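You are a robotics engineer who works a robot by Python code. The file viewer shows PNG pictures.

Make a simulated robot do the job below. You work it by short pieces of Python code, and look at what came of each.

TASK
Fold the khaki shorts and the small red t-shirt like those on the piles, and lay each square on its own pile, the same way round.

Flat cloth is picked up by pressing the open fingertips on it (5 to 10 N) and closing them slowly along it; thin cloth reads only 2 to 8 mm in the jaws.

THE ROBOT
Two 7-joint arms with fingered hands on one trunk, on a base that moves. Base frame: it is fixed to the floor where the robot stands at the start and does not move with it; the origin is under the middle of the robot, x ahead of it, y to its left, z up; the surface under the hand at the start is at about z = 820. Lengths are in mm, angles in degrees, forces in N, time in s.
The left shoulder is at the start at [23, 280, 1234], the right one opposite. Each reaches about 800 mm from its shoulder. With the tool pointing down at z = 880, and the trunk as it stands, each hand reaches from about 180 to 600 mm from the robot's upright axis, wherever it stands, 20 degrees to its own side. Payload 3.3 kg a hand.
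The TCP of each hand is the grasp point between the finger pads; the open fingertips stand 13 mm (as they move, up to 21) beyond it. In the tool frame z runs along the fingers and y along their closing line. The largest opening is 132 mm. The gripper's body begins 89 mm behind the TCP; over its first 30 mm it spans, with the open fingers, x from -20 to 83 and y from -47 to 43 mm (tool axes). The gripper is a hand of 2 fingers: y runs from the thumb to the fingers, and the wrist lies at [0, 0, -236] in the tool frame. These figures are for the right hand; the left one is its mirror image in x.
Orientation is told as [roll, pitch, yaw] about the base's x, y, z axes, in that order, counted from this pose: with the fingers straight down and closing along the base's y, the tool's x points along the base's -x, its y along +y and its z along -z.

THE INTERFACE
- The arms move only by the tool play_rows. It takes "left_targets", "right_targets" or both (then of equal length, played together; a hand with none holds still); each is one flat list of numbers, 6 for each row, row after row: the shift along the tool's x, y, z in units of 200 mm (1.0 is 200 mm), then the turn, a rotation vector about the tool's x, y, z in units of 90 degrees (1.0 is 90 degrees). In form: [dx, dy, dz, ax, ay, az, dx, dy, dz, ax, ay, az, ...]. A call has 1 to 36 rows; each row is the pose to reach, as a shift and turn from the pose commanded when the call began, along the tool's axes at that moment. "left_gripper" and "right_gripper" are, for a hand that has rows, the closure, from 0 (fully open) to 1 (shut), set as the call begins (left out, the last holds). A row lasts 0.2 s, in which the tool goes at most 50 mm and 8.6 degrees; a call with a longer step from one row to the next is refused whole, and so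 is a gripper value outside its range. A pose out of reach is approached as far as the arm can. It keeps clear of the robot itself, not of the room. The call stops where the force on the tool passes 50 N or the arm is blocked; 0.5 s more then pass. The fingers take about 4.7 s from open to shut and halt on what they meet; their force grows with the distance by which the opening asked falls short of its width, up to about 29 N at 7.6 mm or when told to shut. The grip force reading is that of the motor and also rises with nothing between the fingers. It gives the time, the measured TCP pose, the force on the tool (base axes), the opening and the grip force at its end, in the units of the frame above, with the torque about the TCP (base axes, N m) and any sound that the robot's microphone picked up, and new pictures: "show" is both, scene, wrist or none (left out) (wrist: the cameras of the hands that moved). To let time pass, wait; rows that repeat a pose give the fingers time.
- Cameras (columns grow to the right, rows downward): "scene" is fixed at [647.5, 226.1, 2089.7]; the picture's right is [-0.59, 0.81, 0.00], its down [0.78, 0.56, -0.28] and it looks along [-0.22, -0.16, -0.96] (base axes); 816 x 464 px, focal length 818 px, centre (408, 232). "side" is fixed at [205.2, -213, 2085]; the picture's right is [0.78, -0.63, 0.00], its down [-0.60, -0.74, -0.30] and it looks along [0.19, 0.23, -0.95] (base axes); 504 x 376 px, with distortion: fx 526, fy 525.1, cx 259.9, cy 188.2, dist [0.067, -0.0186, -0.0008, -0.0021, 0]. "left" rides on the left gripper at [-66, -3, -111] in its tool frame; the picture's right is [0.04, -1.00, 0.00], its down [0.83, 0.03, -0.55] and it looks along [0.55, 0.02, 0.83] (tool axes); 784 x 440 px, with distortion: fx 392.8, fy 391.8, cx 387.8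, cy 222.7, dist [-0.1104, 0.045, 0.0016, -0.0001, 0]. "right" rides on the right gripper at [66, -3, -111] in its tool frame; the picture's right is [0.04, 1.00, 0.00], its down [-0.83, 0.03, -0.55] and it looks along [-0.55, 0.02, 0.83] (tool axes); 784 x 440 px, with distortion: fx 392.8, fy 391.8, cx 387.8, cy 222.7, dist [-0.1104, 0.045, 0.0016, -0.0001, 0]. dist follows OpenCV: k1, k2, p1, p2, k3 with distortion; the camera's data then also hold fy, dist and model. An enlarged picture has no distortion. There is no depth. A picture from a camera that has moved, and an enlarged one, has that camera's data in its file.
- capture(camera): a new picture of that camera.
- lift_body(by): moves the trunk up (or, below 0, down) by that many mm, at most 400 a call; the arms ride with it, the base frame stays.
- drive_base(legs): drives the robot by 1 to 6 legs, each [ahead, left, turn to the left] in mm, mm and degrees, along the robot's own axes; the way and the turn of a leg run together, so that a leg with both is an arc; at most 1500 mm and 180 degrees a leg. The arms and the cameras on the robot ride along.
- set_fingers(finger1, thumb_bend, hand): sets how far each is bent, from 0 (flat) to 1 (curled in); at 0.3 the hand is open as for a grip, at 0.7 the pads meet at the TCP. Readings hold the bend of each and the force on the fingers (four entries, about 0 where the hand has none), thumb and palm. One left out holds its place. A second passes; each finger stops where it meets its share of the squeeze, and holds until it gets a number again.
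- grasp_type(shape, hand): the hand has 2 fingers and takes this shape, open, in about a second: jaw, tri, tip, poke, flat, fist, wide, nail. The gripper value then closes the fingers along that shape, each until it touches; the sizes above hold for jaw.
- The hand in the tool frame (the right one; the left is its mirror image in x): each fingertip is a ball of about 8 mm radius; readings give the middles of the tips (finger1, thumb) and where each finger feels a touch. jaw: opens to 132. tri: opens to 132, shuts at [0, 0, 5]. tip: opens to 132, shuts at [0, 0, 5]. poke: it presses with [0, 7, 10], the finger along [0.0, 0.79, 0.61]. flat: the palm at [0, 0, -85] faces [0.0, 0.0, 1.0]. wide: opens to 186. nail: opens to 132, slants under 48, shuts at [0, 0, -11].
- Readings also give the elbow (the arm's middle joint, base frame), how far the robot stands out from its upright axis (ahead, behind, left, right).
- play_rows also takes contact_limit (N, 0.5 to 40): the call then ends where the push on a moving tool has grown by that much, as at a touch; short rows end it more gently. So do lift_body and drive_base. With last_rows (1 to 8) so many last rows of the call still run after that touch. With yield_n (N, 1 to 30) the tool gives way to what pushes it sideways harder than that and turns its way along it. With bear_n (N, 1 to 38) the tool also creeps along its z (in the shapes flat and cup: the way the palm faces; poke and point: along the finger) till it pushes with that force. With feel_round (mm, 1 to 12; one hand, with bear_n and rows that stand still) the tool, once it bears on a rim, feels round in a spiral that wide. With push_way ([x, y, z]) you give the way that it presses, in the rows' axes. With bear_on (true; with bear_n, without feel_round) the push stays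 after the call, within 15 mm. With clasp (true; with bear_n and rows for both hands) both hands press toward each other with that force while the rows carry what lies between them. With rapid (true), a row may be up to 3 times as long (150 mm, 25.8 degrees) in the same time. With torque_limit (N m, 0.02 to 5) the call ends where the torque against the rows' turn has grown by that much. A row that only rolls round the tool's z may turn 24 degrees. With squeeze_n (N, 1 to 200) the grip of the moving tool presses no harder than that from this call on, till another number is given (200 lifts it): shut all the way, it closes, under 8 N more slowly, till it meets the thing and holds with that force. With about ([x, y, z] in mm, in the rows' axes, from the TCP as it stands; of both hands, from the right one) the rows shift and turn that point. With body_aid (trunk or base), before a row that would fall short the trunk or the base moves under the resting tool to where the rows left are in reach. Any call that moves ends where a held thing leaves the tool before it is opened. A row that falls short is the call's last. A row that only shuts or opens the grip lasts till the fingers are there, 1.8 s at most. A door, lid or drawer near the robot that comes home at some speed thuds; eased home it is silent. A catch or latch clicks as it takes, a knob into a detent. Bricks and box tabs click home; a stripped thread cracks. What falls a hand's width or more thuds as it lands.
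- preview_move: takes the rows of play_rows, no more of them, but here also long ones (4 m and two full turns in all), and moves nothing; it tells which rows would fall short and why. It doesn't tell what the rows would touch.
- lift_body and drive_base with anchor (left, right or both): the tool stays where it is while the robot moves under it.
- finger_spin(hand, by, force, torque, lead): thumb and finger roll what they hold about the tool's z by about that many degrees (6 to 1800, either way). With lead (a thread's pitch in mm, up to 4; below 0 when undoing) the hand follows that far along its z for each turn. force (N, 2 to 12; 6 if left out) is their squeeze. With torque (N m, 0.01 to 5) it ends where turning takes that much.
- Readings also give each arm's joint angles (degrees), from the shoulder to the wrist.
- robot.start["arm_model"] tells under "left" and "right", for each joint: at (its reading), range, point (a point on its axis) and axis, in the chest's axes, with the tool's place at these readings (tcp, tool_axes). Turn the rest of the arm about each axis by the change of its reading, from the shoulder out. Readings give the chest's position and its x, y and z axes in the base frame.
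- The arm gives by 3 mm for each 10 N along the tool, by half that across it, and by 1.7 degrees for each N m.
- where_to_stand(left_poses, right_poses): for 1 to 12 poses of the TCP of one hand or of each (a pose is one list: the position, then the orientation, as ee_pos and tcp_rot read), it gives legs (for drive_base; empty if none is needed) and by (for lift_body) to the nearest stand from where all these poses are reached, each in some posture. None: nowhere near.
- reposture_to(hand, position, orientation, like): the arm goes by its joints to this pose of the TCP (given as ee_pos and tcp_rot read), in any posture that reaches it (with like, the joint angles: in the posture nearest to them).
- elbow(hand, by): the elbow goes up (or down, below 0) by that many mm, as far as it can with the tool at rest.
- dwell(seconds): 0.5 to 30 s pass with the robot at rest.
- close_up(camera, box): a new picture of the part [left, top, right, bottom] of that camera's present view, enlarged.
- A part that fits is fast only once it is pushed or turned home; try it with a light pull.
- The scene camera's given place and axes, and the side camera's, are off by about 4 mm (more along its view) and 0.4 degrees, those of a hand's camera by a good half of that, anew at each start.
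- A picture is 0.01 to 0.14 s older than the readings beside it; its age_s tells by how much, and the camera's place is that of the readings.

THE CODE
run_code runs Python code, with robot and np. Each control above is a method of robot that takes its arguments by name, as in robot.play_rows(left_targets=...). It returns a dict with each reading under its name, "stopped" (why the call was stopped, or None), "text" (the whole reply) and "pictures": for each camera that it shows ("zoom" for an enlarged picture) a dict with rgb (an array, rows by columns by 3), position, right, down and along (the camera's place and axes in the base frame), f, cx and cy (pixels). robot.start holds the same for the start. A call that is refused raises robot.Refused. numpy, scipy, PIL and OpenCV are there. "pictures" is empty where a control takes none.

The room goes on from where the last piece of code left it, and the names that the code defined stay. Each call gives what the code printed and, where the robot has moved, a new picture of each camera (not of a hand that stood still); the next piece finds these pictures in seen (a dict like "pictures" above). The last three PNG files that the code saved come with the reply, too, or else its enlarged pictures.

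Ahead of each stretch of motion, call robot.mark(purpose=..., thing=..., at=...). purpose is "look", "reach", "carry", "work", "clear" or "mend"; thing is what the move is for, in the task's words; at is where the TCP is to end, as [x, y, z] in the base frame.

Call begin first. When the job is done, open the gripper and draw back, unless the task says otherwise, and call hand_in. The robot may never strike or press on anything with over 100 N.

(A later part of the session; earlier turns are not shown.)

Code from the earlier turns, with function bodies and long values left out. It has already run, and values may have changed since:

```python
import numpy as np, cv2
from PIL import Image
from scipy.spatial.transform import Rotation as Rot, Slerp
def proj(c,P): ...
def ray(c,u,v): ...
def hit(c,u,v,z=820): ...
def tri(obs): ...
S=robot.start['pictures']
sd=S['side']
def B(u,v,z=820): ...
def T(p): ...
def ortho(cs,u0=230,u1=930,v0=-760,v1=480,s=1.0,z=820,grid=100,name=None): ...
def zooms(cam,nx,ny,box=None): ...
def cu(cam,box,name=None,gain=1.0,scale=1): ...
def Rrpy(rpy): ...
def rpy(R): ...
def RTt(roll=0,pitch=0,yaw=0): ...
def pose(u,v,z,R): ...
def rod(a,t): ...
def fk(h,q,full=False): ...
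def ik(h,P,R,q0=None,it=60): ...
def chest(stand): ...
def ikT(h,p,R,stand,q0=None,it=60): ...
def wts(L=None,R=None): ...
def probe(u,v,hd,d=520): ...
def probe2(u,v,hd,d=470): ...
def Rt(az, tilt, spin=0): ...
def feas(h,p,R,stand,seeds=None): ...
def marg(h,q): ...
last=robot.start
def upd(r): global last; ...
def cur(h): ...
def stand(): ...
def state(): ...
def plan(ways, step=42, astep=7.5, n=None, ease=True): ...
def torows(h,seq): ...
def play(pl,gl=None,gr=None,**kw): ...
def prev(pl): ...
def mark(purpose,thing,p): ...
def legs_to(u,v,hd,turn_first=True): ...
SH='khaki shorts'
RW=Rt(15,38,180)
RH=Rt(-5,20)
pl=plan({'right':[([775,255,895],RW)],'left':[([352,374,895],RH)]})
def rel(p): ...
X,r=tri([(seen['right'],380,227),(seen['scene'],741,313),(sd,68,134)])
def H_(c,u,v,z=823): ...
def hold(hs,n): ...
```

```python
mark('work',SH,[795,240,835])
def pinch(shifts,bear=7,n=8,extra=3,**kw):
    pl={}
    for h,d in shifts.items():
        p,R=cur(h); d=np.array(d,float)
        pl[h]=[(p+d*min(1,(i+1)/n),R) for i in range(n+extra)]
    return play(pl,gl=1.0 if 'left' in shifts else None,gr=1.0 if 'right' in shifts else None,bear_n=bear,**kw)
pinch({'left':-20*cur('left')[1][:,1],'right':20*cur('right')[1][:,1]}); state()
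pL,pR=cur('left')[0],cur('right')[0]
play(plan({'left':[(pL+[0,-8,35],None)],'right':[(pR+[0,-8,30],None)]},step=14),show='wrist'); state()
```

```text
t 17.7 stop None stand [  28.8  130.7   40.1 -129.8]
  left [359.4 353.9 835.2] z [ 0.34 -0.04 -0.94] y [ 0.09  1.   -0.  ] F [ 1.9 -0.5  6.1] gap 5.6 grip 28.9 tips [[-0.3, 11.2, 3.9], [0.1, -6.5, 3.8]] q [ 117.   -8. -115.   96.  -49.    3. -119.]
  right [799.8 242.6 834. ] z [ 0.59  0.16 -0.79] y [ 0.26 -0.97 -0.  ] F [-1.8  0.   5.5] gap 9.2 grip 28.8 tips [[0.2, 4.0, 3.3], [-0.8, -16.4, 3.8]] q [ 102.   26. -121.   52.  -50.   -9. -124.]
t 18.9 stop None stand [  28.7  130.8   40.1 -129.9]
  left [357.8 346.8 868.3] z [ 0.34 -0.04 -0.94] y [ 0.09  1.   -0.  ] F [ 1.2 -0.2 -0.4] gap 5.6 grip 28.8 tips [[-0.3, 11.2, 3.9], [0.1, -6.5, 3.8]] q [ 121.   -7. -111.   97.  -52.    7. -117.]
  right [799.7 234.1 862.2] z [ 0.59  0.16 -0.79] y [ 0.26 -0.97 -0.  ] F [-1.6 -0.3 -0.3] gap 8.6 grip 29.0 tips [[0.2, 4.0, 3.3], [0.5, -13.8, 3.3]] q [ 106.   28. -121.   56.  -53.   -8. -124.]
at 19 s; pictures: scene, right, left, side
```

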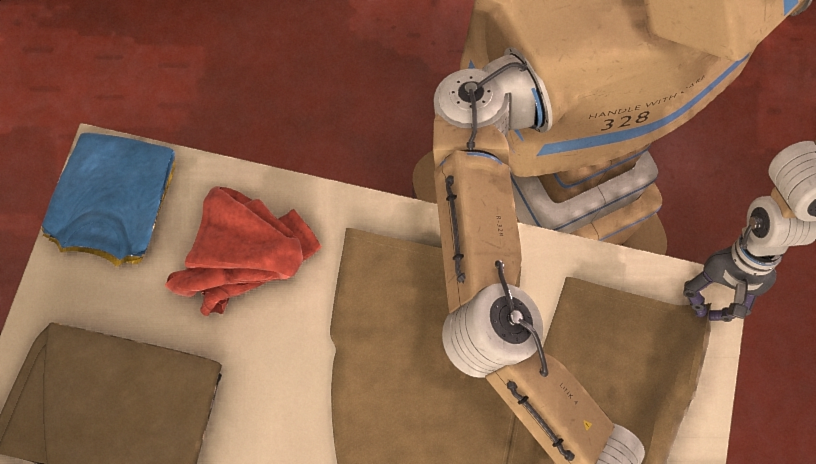

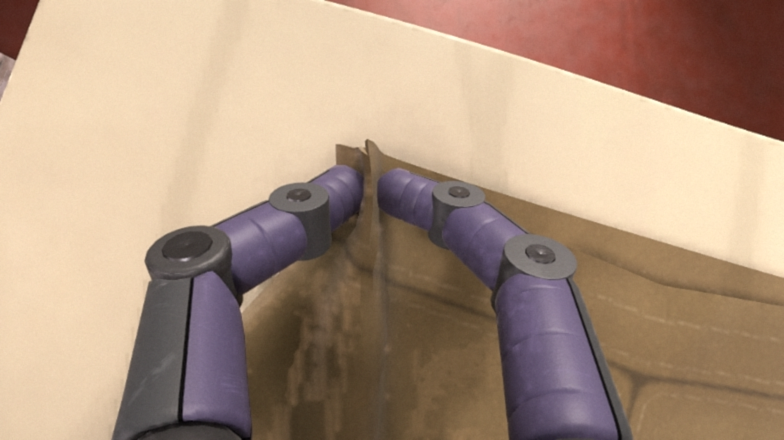

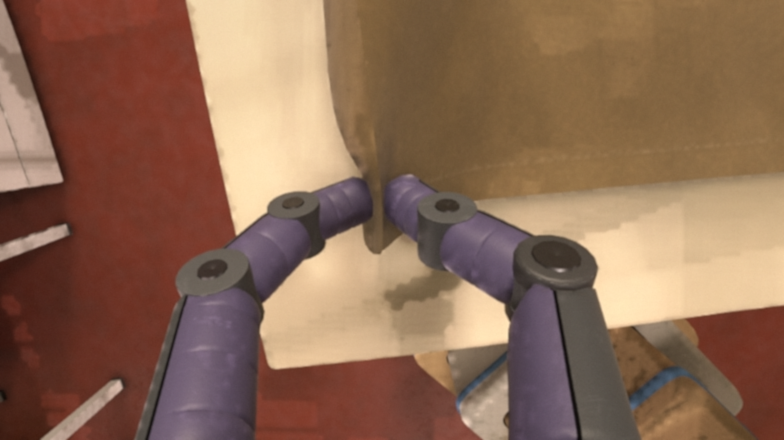

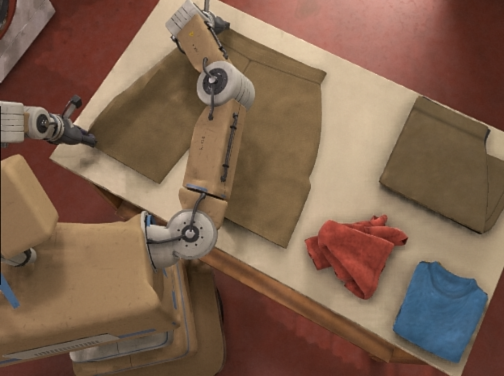

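```python
mark('work',SH,[795,-20,890])
pl=plan({'left':[([366,285,955],Rt(-10,20))],'right':[([797,200,895],Rt(20,38,180))]},step=30)
play(pl); state()
u,v,h,_=stand()
upd(robot.drive_base(legs=legs_to(26,v-115,h),anchor='right')); state()
```

```text
t 21.1 stop None stand [  28.7  130.9   40.1 -130.5]
  left [366.3 284.7 955. ] z [ 0.34 -0.06 -0.94] y [ 0.17  0.99 -0.  ] F [ 0.4  0.3 -0.5] gap 5.6 grip 28.9 tips [[-0.3, 11.2, 3.9], [0.1, -6.5, 3.8]] q [ 121.  -14.  -87.   84.  -76.   11. -127.]
  right [797.1 200.1 895. ] z [ 0.58  0.21 -0.79] y [ 0.34 -0.94  0.  ] F [-0.7  0.2 -0.3] gap 8.6 grip 29.3 tips [[0.2, 4.0, 3.3], [0.2, -15.0, 3.3]] q [ 113.   38. -121.   69.  -54.   -9. -129.]
t 24.4 stop None stand [  25.4   20.    40.4 -130.5]
  left [362.7 170.5 954.7] z [ 0.34 -0.06 -0.94] y [ 0.17  0.99 -0.  ] F [ 0.3  0.3 -0.3] gap 5.6 grip 29.3 tips [[-0.3, 11.2, 3.9], [0.1, -6.5, 3.8]] q [ 121.  -14.  -87.   84.  -76.   11. -127.]
  right [798.7 203.1 895.2] z [ 0.58  0.21 -0.79] y [ 0.35 -0.94  0.  ] F [-0.8 -0.3 -0.4] gap 8.6 grip 28.8 tips [[0.2, 4.0, 3.3], [0.2, -15.0, 3.3]] q [ 101.    4. -135.   16.  -50.   19. -130.]
at 25 s; pictures: scene, right, left, side
```

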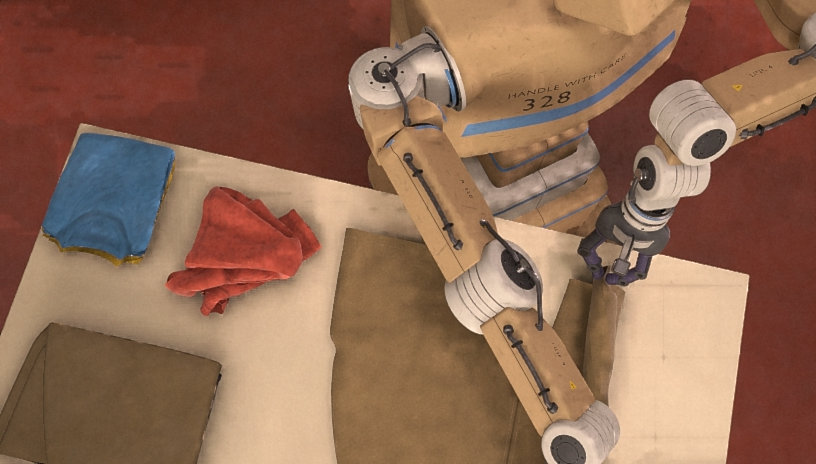

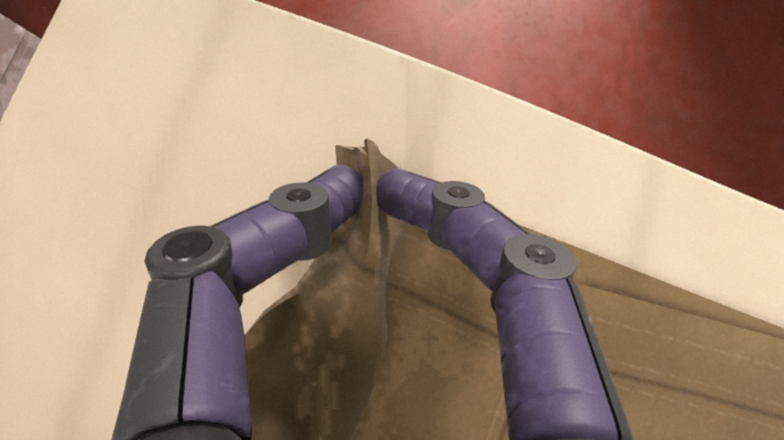

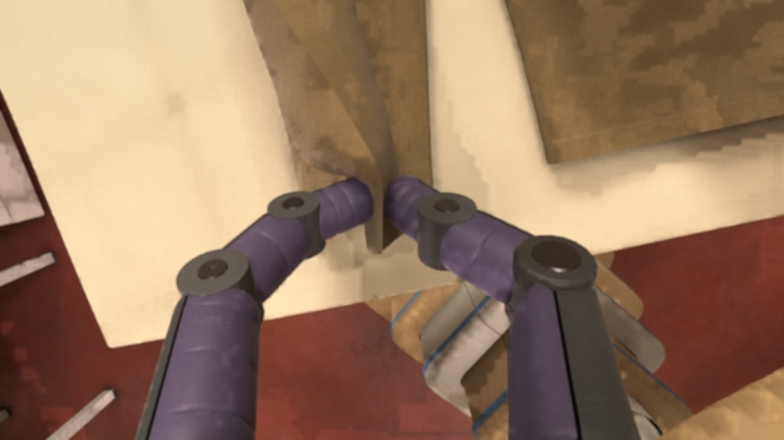

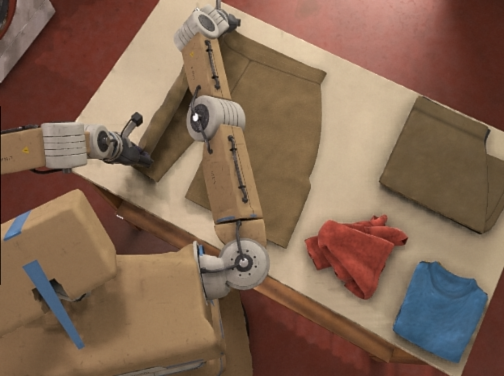

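```python
u,v,h,_=stand()
upd(robot.drive_base(legs=legs_to(25.5,v-220,h))); state()
for k in ('left','right'): seen[k]=robot.capture(camera=k)['pictures'][k]
ortho([robot.capture(camera='side')['pictures']['side']],name='a.png',v0=-400,s=1.2)
pl=plan({'left':[([362,-115,915],Rt(-20,26)),([362,-145,850],Rt(-24,28))],'right':[([797,-26,875],Rt(25,42,180)),([797,-32,846],Rt(27,43,180))]},step=25)
prev(pl)
```

```text
t 31.1 stop None stand [  22.9 -202.4   39.9 -130.4]
  left [361.8 -49.6 955. ] z [ 0.34 -0.06 -0.94] y [ 0.17  0.99 -0.  ] F [ 0.2  0.2 -0.3] gap 5.6 grip 29.3 tips [[-0.3, 11.2, 3.9], [0.1, -6.5, 3.8]] q [ 121.  -14.  -87.   84.  -76.   11. -127.]
  right [798.1 -16.7 895.5] z [ 0.58  0.21 -0.79] y [ 0.35 -0.94  0.  ] F [-0.7 -0.1 -0.3] gap 8.6 grip 29.4 tips [[0.2, 4.0, 3.3], [0.2, -15.0, 3.3]] q [ 101.    4. -135.   16.  -50.   19. -130.]
7 rows: left hand would fall short: row 1, 2, 3, 4, 5, 6, 7 (row 1: the arm would meet the robot's body; short by 13.0 mm and 2.0 degrees; no clear posture reaches the last pose from here; it does with the base -71.0 mm ahead and -71.0 to the left; it does with the tool turned by [-13.0, 0.0, -7.0] degrees about the base axes; with body_aid the robot looks for a place from which the rows are in reach)
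left fingertips at the last pose, as now bent (base frame): [[392.0, 17.0, 846.0], [391.0, 0.0, 847.0]]
right fingertips at the last pose, as now bent (base frame): [[751.0, 275.0, 844.0], [736.0, 287.0, 844.0]]
at 31 s; pictures: scene, right, left, side, a.png
```

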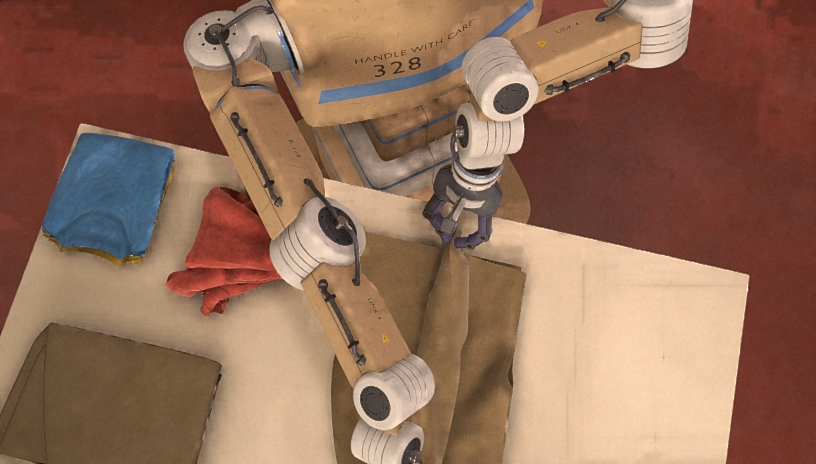

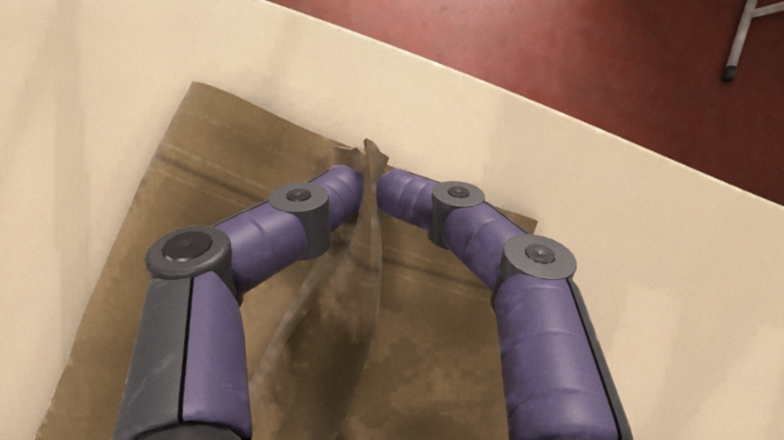

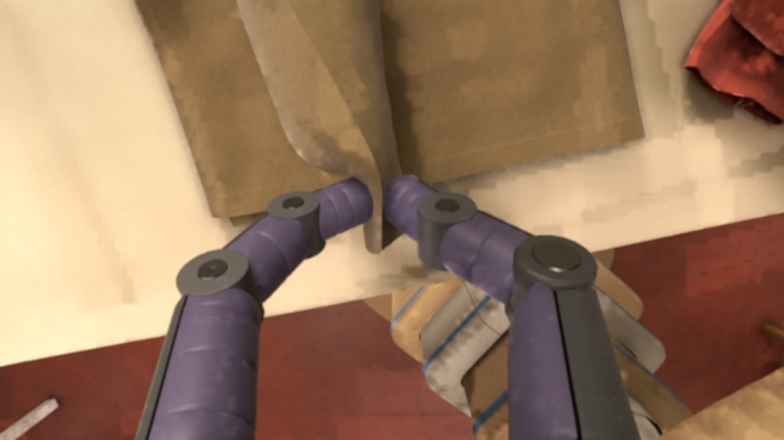

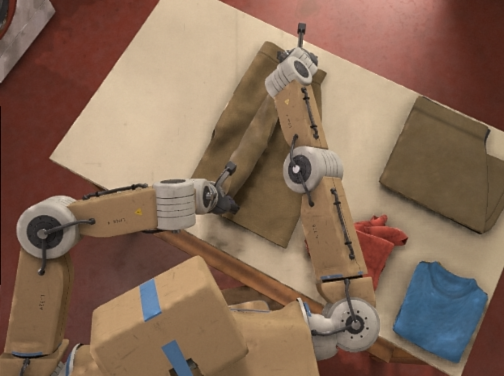

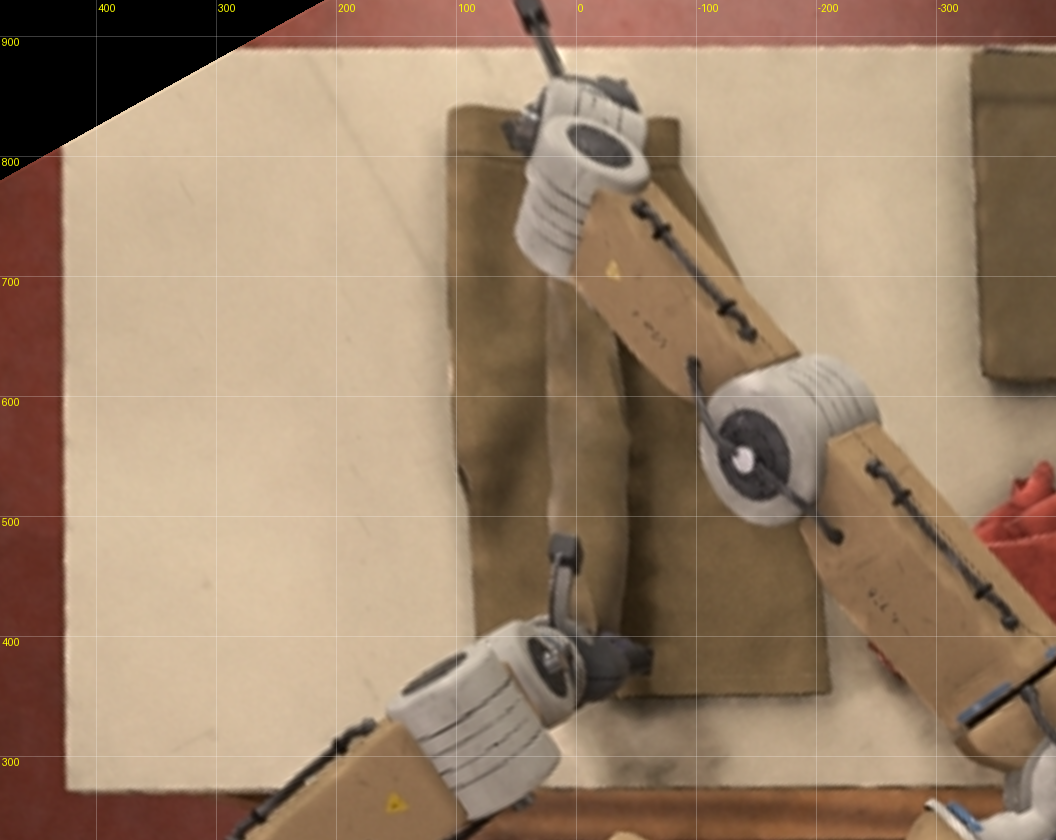

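```python
def Rlean(yaw,tu,tv,spin=0):
    # closing line square to yaw; fingers lean tu ahead and tv to the left
    return Rot.from_euler('x',tv,degrees=True).as_matrix()@Rt(yaw,tu,spin)
for y,tu,tv in [(-10,10,0),(-10,10,-10),(-10,5,-20),(-10,15,-15),(-25,15,0),(-25,10,-10),(-10,0,-10),(-10,15,-25)]:
    print(y,tu,tv,end=' ')
    pl=plan({'left':[([362,-110,915],Rlean(y,tu,tv)),([362,-142,850],None)]},step=25)
    print(robot.preview_move(left_targets=torows('left',pl['left']))['text'].split('\n')[0][:260])
print('base half corners',H_(seen['left'],643,137),H_(seen['right'],537,220),'fold',H_(seen['right'],193,82,830),H_(seen['left'],216,217,828),H_(seen['left'],232,226))
```

```text
-10 10 0 left hand would fall short: row 1, 2, 3, 4, 5, 6, 7 (row 1: the arm would meet the robot's body; short by 14.0 mm and 2.0 degrees; no clear posture reaches the last pose from here; it does with the base 0.0 mm ahead and -100.0 to the left and the trunk moved b
-10 10 -10 left hand would fall short: row 1, 2, 3, 4, 5, 6, 7 (row 1: the arm would meet the robot's body; short by 14.0 mm and 2.0 degrees; no clear posture reaches the last pose from here; it does with the base -71.0 mm ahead and -71.0 to the left; it does with the to
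-10 5 -20 left hand would fall short: row 1, 2, 3, 4, 5, 6, 7 (row 1: the arm would meet the robot's body; short by 13.0 mm and 4.0 degrees; no clear posture reaches the last pose from here; it does with the base -71.0 mm ahead and -71.0 to the left; it does with the to
-10 15 -15 left hand would fall short: row 1, 2, 3, 4, 5, 6, 7 (row 1: the arm would meet the robot's body; short by 7.0 mm and 1.0 degrees; the last pose is in reach with the trunk moved by -200.0 mm; with body_aid the robot looks for a place from which the rows are in 
-25 15 0 left hand would fall short: row 1, 2, 3, 4, 5, 6, 7 (row 1: the arm would meet the robot's body; short by 14.0 mm and 3.0 degrees; no clear posture reaches the last pose from here; it does with the base 0.0 mm ahead and -100.0 to the left; it does with the too
-25 10 -10 left hand would fall short: row 1, 2, 3, 4, 5, 6, 7 (row 1: the arm would meet the robot's body; short by 13.0 mm and 3.0 degrees; no clear posture reaches the last pose from here; it does with the base -71.0 mm ahead and -71.0 to the left; it does with the to
-10 0 -10 left hand would fall short: row 1, 2, 3, 4, 5, 6, 7 (row 1: the arm would meet the robot's body; short by 14.0 mm and 4.0 degrees; no clear posture reaches the last pose from here; it does with the base 0.0 mm ahead and -100.0 to the left; it does with the too
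-10 15 -25 every row is in reach
base half corners [ 349.2 -218.4  823. ] [829.1 -91.2 823. ] fold [827.7 103.3 830. ] [354.9  73.9 828. ] [345.8  67.1 823. ]
at 31 s; pictures: scene, side
```

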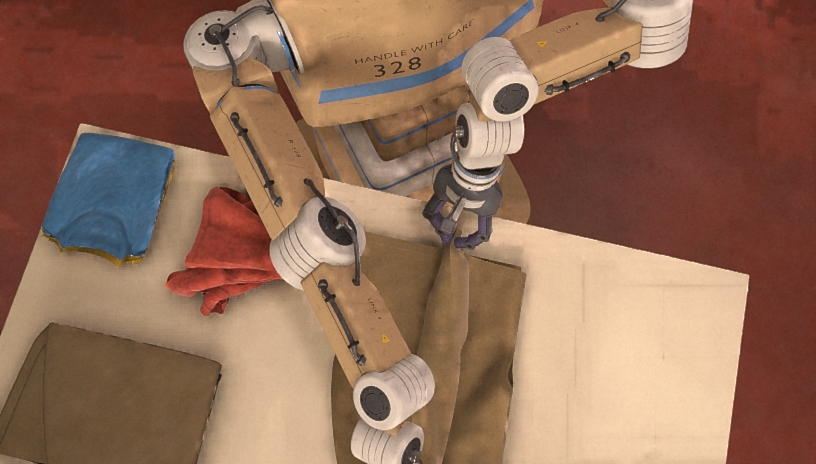

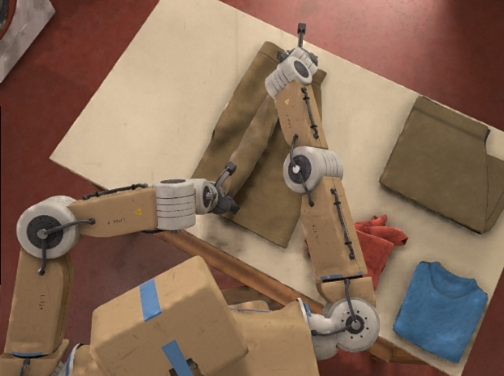

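```python
st=stand()
for y,tu,tv in [(15,38,30),(10,38,45),(10,45,45),(10,45,55),(5,40,60)]:
    R=Rlean(y,tu,tv,180)
    pl=plan({'right':[([803,-36,868],R)]},step=25)
    print(y,tu,tv,R[:,2].round(2),robot.preview_move(right_targets=torows('right',pl['right']))['text'].split('\n')[0][:160])
    for dv in (0,-90):
        q,e=ikT('right',[803,-36,868],R,(st[0],st[1]+dv,st[2],st[3]),last['right_joint angles'],200);print('    ',dv,q.round(),round(e,1))
```

```text
15 38 30 [ 0.59  0.53 -0.6 ] every row is in reach
     0 [  88.   38.  -98.   57.  -29.  -12. -129.] 0.0
     -90 [  87.    6. -135.   12.  -19.   16. -101.] 0.3
10 38 45 [ 0.61  0.63 -0.48] every row is in reach
     0 [  80.   43.  -93.   63.  -17.  -13. -123.] 0.0
     -90 [  80.   21.  -87.   33.  -19.   -7. -129.] 0.1
10 45 45 [ 0.7   0.59 -0.41] every row is in reach
     0 [  80.   43.  -98.   68.   -9.  -23. -121.] 0.0
     -90 [  80.   22.  -96.   41.  -11.  -18. -121.] 0.1
10 45 55 [ 0.7   0.65 -0.3 ] every row is in reach
     0 [  74.   45.  -96.   68.    4.  -20. -120.] 0.0
     -90 [  75.   25.  -94.   43.    0.  -16. -120.] 0.3
5 40 60 [ 0.64  0.69 -0.33] every row is in reach
     0 [  72.   45.  -89.   66.   -1.  -13. -117.] 0.1
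     -90 [  73.   25.  -85.   41.   -4.   -9. -119.] 0.2
at 31 s; pictures: scene, side
```

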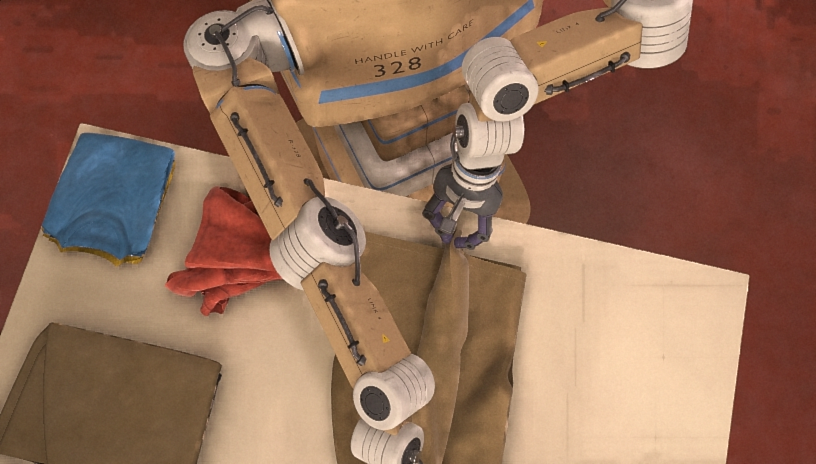

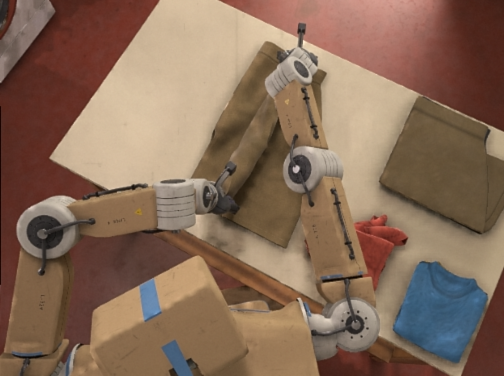

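```python
pl=plan({'right':[([803,-30,874],Rlean(10,38,48,180))],'left':[([366,-50,890],Rt(-10,18))]},step=25)
prev(pl)
t=robot.preview_move(**{h+'_targets':torows(h,s) for h,s in pl.items()})['text']
if t.startswith('every row'):
    mark('work',SH,[366,-140,860])
    play(pl); state()
    u,v,h,_=stand()
    upd(robot.drive_base(legs=legs_to(25,v-90,h),anchor='right')); state()
```

```text
8 rows: left hand would fall short: row 4, 5, 6, 7, 8 (row 4: the arm would meet the robot's body; short by 9.0 mm and 0.0 degrees; the last pose is in reach with the trunk moved by 100.0 mm; with body_aid the robot looks for a place from which the rows are in reach)
left fingertips at the last pose, as now bent (base frame): [[355.0, 106.0, 886.0], [359.0, 90.0, 887.0]]
right fingertips at the last pose, as now bent (base frame): [[754.0, 280.0, 870.0], [746.0, 291.0, 884.0]]
at 31 s; pictures: scene, side
```

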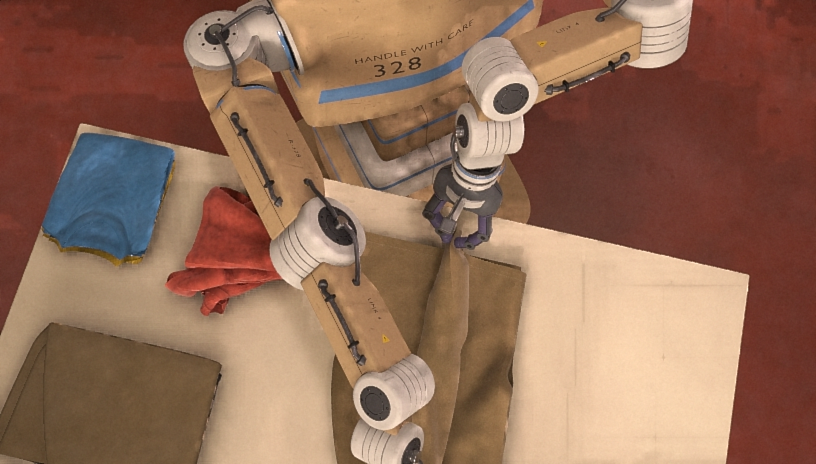

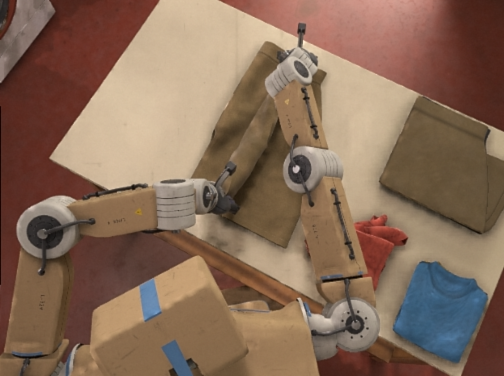

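```python
for tv in (-6,-10,-14):
    pl=plan({'left':[([366,-50,890],Rlean(-10,18,tv)),([366,-52,850],None)]},step=25)
    t=robot.preview_move(**{h+'_targets':torows(h,s) for h,s in pl.items()})['text'];print(tv,t[:120])
    if t.startswith('every row'): break
if t.startswith('every row'):
    pl=plan({'right':[([803,-30,874],Rlean(10,38,48,180))],'left':[([366,-50,890],Rlean(-10,18,tv))]},step=25)
    mark('work',SH,[366,-140,860])
    play(pl); state()
    u,v,h,_=stand()
    upd(robot.drive_base(legs=legs_to(25,v-90,h),anchor='right')); state()
```

```text
-6 every row is in reach
left fingertips at the last pose, as now bent (base frame): [[356.0, 104.0, 845.0], [360.0, 88.0, 
t 33.4 stop None stand [  22.9 -202.2   39.9 -130.6]
  left [366.1 -49.2 889.9] z [ 0.31 -0.15 -0.94] y [ 0.17  0.98 -0.1 ] F [0.  0.  0.2] gap 5.6 grip 29.0 tips [[-0.2, 10.0, 3.7], [0.1, -6.5, 3.8]] q [ 112.  -11.  -94.   86.  -66.    8. -127.]
  right [800.6 -32.  873.3] z [ 0.61  0.66 -0.44] y [ 0.18 -0.66 -0.73] F [-0.6 -0.3 -0.2] gap 8.9 grip 29.2 tips [[-0.1, 3.3, 3.3], [0.2, -15.0, 3.3]] q [  86.   47. -100.   71.  -11.  -15. -117.]
t 36.1 stop None stand [  23.2 -294.4   39.9 -130.6]
  left [ 368.4 -138.4  889.9] z [ 0.31 -0.15 -0.94] y [ 0.17  0.98 -0.1 ] F [ 0.5  0.4 -0.1] gap 5.6 grip 29.2 tips [[-0.2, 10.0, 3.7], [0.1, -6.5, 3.8]] q [ 112.  -11.  -94.   86.  -66.    8. -127.]
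  right [801.3 -30.2 873.4] z [ 0.6   0.66 -0.44] y [ 0.18 -0.66 -0.73] F [-0.9 -0.5 -0.1] gap 8.9 grip 29.4 tips [[-0.1, 3.3, 3.3], [0.2, -15.0, 3.3]] q [  86.   28.  -99.   49.  -14.  -12. -116.]
at 36 s; pictures: scene, right, left, side
```

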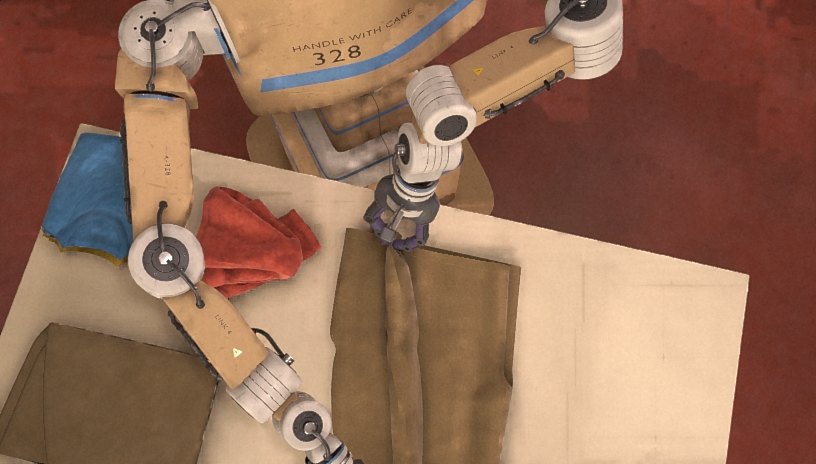

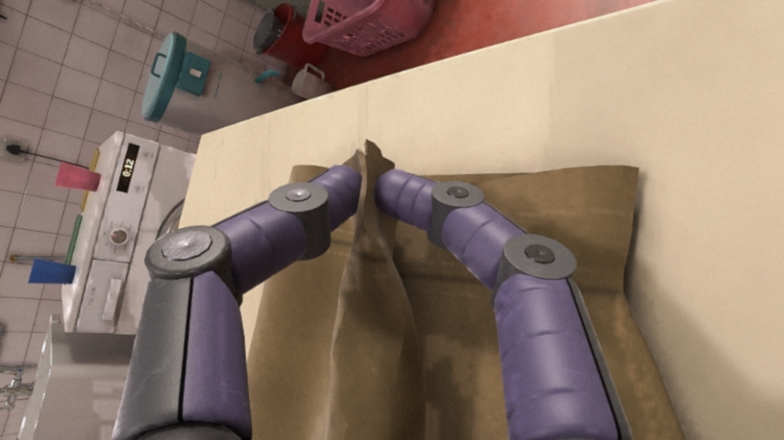

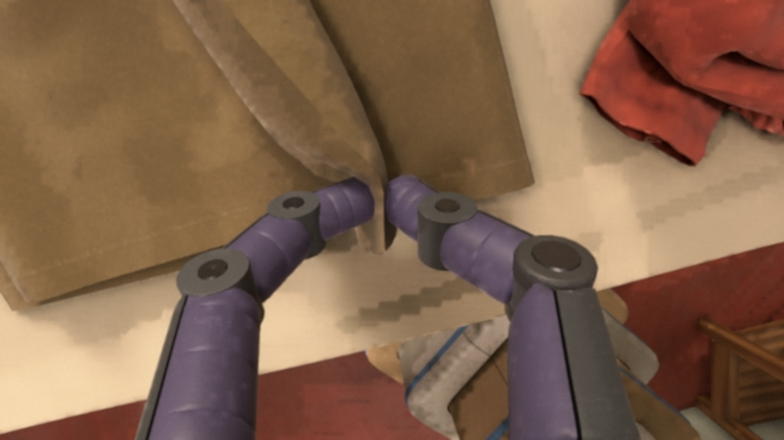

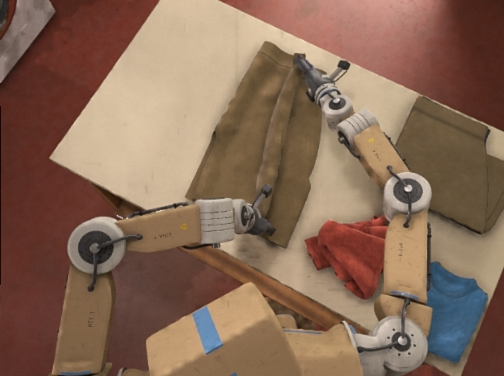

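```python
play(plan({'left':[([368,-140,858],None)]},step=16))
pl=plan({'left':[([368,-160,856],Rlean(-10,18,-14)),([368,-215,856],Rlean(-10,18,-32)),([372,-225,915],Rlean(-10,18,-34))],
         'right':[([803,-46,872],None),([803,-100,874],None),([790,-125,930],Rlean(10,38,35,180))]},step=14)
t=robot.preview_move(**{h+'_targets':torows(h,s) for h,s in pl.items()})['text'];print(len(pl['left']),t[:300])
if t.startswith('every row'):
    mark('clear',SH,[372,-225,915])
    play(pl,gl=0.72,gr=0.72,show='wrist')
state()
```

```text
11 every row is in reach
left fingertips at the last pose, as now bent (base frame): [[430.0, -57.0, 906.0], [432.0, -70.0, 916.0]]
right fingertips at the last pose, as now bent (base frame): [[779.0, 189.0, 927.0], [771.0, 202.0, 937.0]]
t 40.1 stop None stand [  23.2 -294.3   39.9 -130.6]
  left [ 372.1 -224.6  915.2] z [ 0.3  -0.58 -0.76] y [ 0.18  0.82 -0.55] F [-0.   0.4  0.1] gap 37.0 grip 0.1 tips [[0.2, 27.3, 6.0], [0.1, -26.9, 4.9]] q [ 100.   -5.  -87.   88.  -52.   10. -125.]
  right [ 789.2 -125.8  930.7] z [ 0.61  0.54 -0.58] y [ 0.18 -0.81 -0.57] F [ 0.1 -0.3  0.1] gap 35.6 grip 0.1 tips [[-0.4, 27.0, 4.8], [-0.8, -26.6, 4.7]] q [ 100.   44.  -99.   74.  -38.  -19. -114.]
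at 40 s; pictures: scene, right, left, side
```

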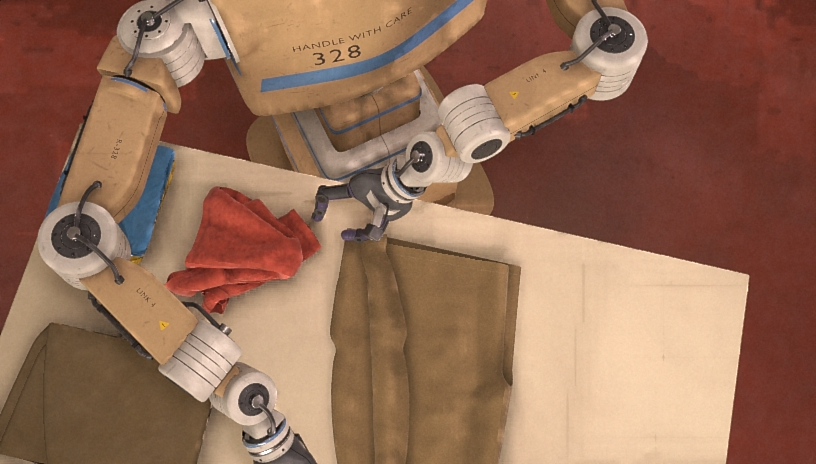

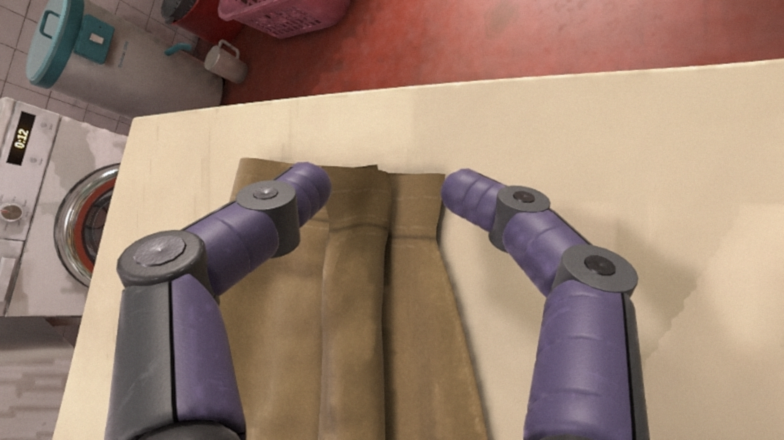

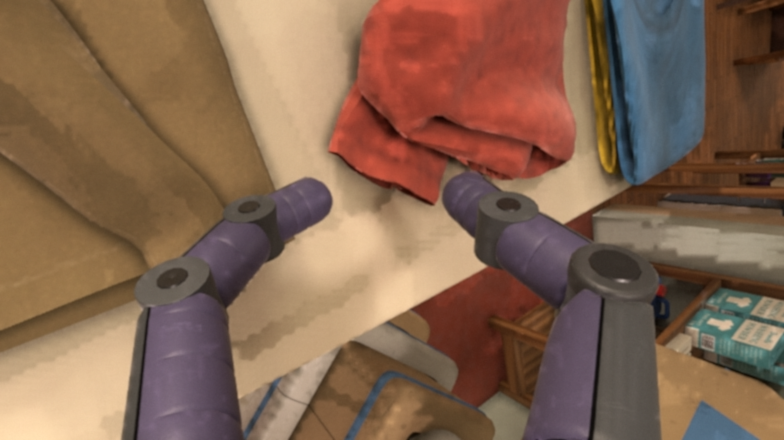

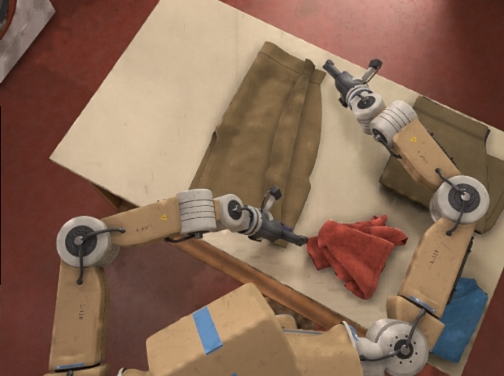

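```python
def views(box_sd,box_sc,**kw):
    a=cu('side',box_sd); b=cu('scene',box_sc); return a,b
def pbox(cam,u0,u1,v0,v1):
    c=S[cam];q=proj(c,np.array([B(u,v,830) for u in (u0,u1) for v in (v0,v1)]));h,w=c['rgb'].shape[:2]
    return [int(max(0,q[:,0].min())),int(max(0,q[:,1].min())),int(min(w,q[:,0].max())),int(min(h,q[:,1].max()))]
def look(cam,u0,u1,v0,v1,name,s=1.6,z=825,n=2,grid=50,gain=1.25):
    zs=zooms(cam,n,n,pbox(cam,u0,u1,v0,v1))
    I=ortho(zs,u0,u1,v0,v1,s,z,grid)
    I=Image.fromarray(np.clip(np.array(I)*gain,0,255).astype(np.uint8)); I.save(name); return zs
look('side',300,870,-280,160,'a.png'); look('scene',300,760,-280,160,'b.png')
ortho([seen['right'],seen['left']][:1],500,870,-280,160,1.6,828,50,'c.png')
```

```text
at 40 s; pictures: a.png, b.png, c.png
```

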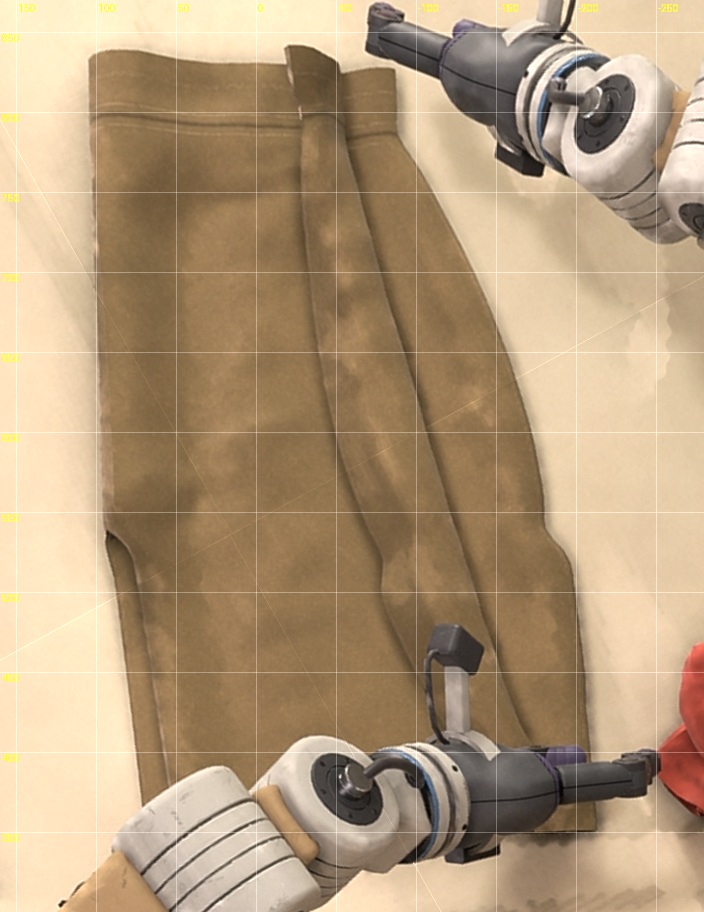

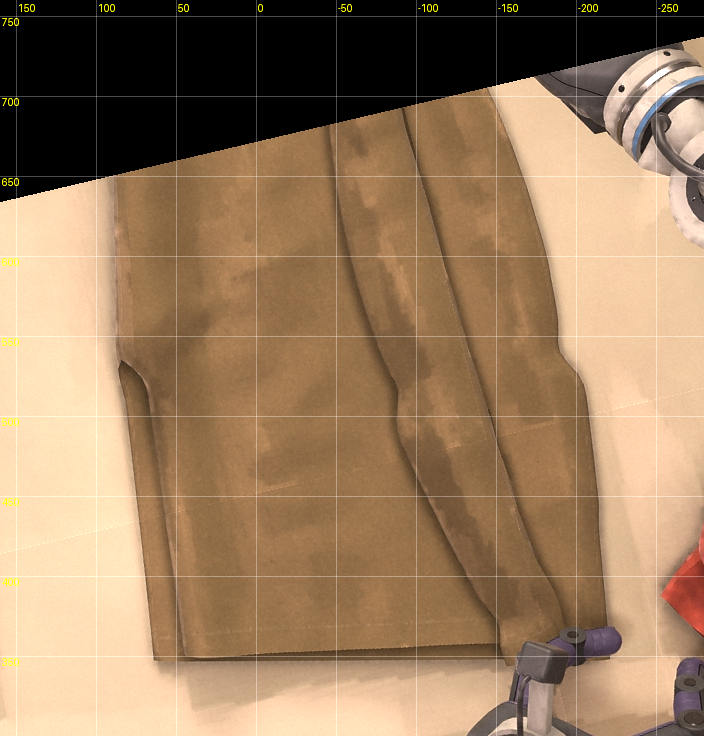

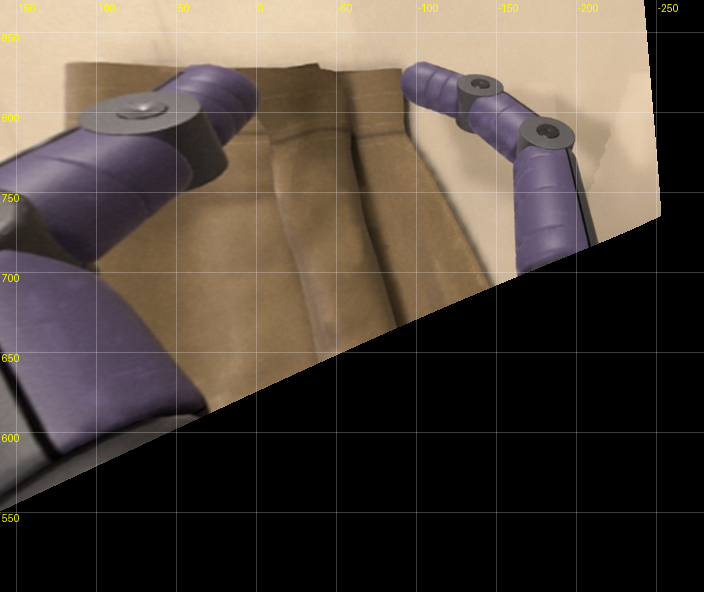

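```python
Rr=Rt(38,46,180); Rl=Rt(-35,38)
zr=829+8+4.6*np.cos(np.radians(46)); zl=829+8+4.6*np.cos(np.radians(38))
plA=plan({'right':[([735,-20,905],Rr),([722,16,865],None),([722,16,zr],None)],'left':[([440,-110,905],Rl),([452,-62,865],None),([452,-62,zl],None)]},step=35)
prev(plA)
for h,w in [('right',[([735,-20,905],Rr),([722,16,zr],None),([745,-155,zr],None)]),('left',[([440,-110,905],Rl),([452,-62,zl],None),([458,-222,zl],None)])]:
    prev(plan({h:w}))
```

```text
10 rows: every row is in reach
left fingertips at the last pose, as now bent (base frame): [[450.0, 142.0, 835.0], [438.0, 90.0, 836.0]]
right fingertips at the last pose, as now bent (base frame): [[686.0, 284.0, 836.0], [639.0, 311.0, 836.0]]
18 rows: every row is in reach
right fingertips at the last pose, as now bent (base frame): [[772.0, 135.0, 836.0], [725.0, 162.0, 836.0]]
17 rows: left hand would fall short: row 17 (row 17: the arm would meet the robot's body; short by 30.0 mm and 0.0 degrees; the last pose is in reach with the trunk moved by -250.0 mm; with body_aid the robot looks for a place from which the rows are in reach)
left fingertips at the last pose, as now bent (base frame): [[517.0, -3.0, 835.0], [505.0, -56.0, 836.0]]
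at 40 s; pictures: scene, side
```

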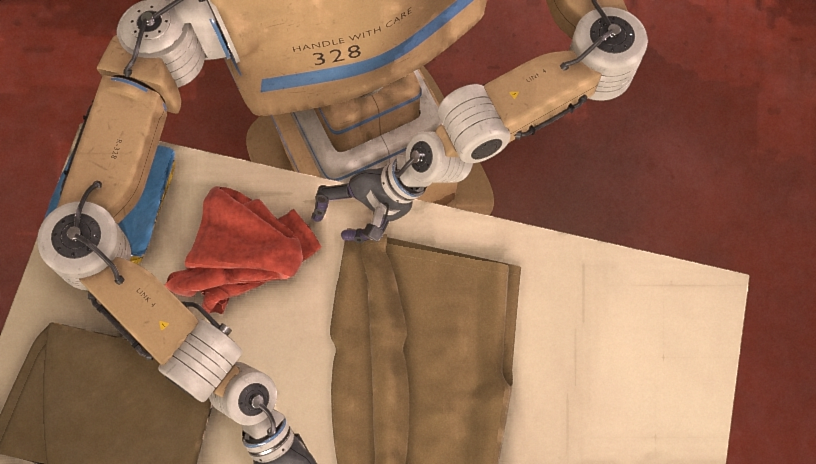

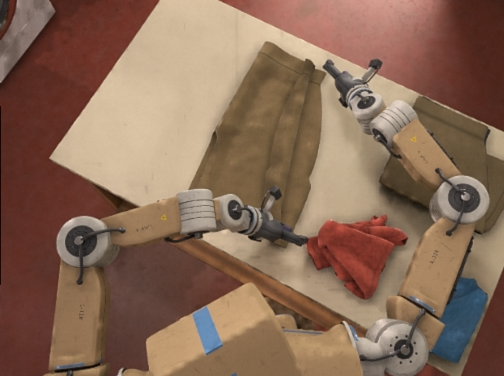

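```python
Rl=Rt(-47,44); zl=829+8+4.6*np.cos(np.radians(44))
t=robot.preview_move(left_targets=torows('left',plan({'left':[([440,-110,905],Rl),([452,-62,zl],None),([458,-222,zl],None)]})['left']))['text'];print(t[:200])
if t.startswith('every row'):
    mark('mend',SH,[745,-155,zr])
    play(plan({'right':[([735,-20,905],Rr),([722,16,865],None),([722,16,zr+3],None),([722,14,zr],None)],'left':[([440,-110,905],Rl),([452,-62,865],None),([452,-62,zl+3],None),([452,-64,zl],None)]},step=35),gl=0.55,gr=0.55); state()
    play(plan({'right':[([745,-155,zr],None),([745,-170,zr+45],None)],'left':[([458,-220,zl],None),([452,-222,zl+45],None)]},step=16),show='wrist'); state()
```

```text
left hand would fall short: row 18 (row 18: the arm would meet the robot's body; short by 9.0 mm and 0.0 degrees; another posture of the arm reaches the last pose; with body_aid the robot looks for a
at 40 s; pictures: scene, side
```

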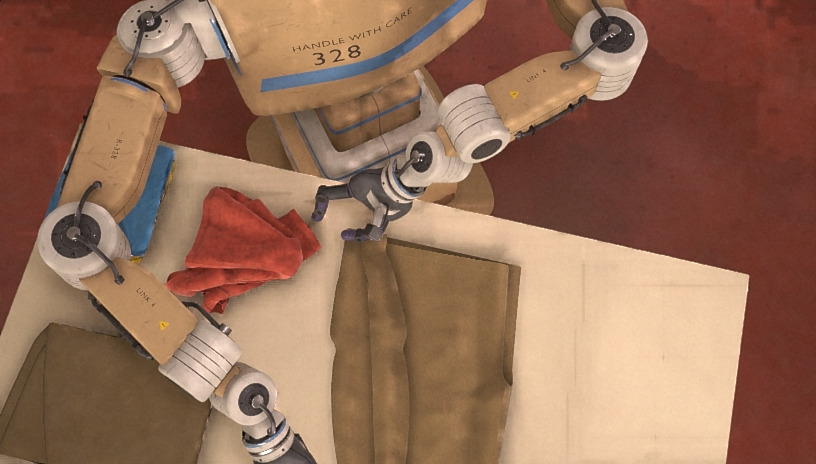

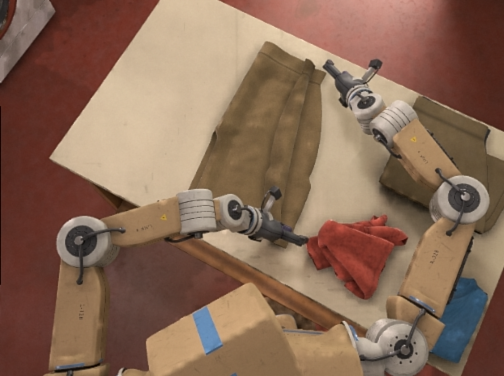

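```python
mark('mend',SH,[745,-155,zr])
play(plan({'right':[([735,-20,905],Rr),([722,16,865],None),([722,16,zr+3],None),([722,14,zr],None)],'left':[([440,-110,905],Rl),([452,-58,865],None),([452,-58,zl+3],None),([452,-60,zl],None)]},step=35),gl=0.55,gr=0.55); state()
pl=plan({'right':[([745,-155,zr],None),([745,-170,zr+45],None)],'left':[([455,-212,zl],Rt(-53,46)),([448,-218,zl+45],None)]},step=16)
prev(pl)
play(pl,show='wrist'); state()
```

```text
t 43.2 stop None stand [  23.2 -294.3   39.9 -131.6]
  left [451.6 -59.6 839.8] z [ 0.48 -0.51 -0.72] y [ 0.73  0.68 -0.  ] F [-0.2  0.4  0.4] gap 58.7 grip 0.0 tips [[-0.4, 37.6, 6.3], [0.3, -37.8, 4.8]] q [ 105.   -0. -128.   71.   -8.   24. -172.]
  right [722.9  14.6 839.2] z [ 0.57  0.44 -0.69] y [ 0.61 -0.79  0.  ] F [-0.1 -0.2  0.5] gap 58.1 grip 0.0 tips [[-0.2, 38.7, 5.2], [-0.2, -38.2, 4.8]] q [  94.    5. -114.   35.  -39.   -9. -142.]
15 rows: every row is in reach
left fingertips at the last pose, as now bent (base frame): [[520.0, 1.0, 881.0], [481.0, -64.0, 882.0]]
right fingertips at the last pose, as now bent (base frame): [[788.0, 116.0, 883.0], [722.0, 153.0, 883.0]]
t 47.5 stop None stand [  23.2 -294.3   39.9 -131.6]
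  left [ 447.9 -218.8  884.5] z [ 0.43 -0.58 -0.69] y [ 0.8   0.6  -0.01] F [-0.3  0.4  0.1] gap 58.7 grip 0.1 tips [[-0.4, 37.6, 6.3], [0.3, -37.8, 4.8]] q [ 110.  -14. -119.   76.  -13.   17. -163.]
  right [ 745.4 -169.6  886. ] z [ 0.57  0.44 -0.69] y [ 0.61 -0.79 -0.  ] F [-0.  -0.5  0.2] gap 58.1 grip 0.1 tips [[-0.2, 38.7, 5.2], [-0.2, -38.2, 4.8]] q [ 108.   47. -114.   87.  -42.  -20. -141.]
at 47 s; pictures: scene, right, left, side
```

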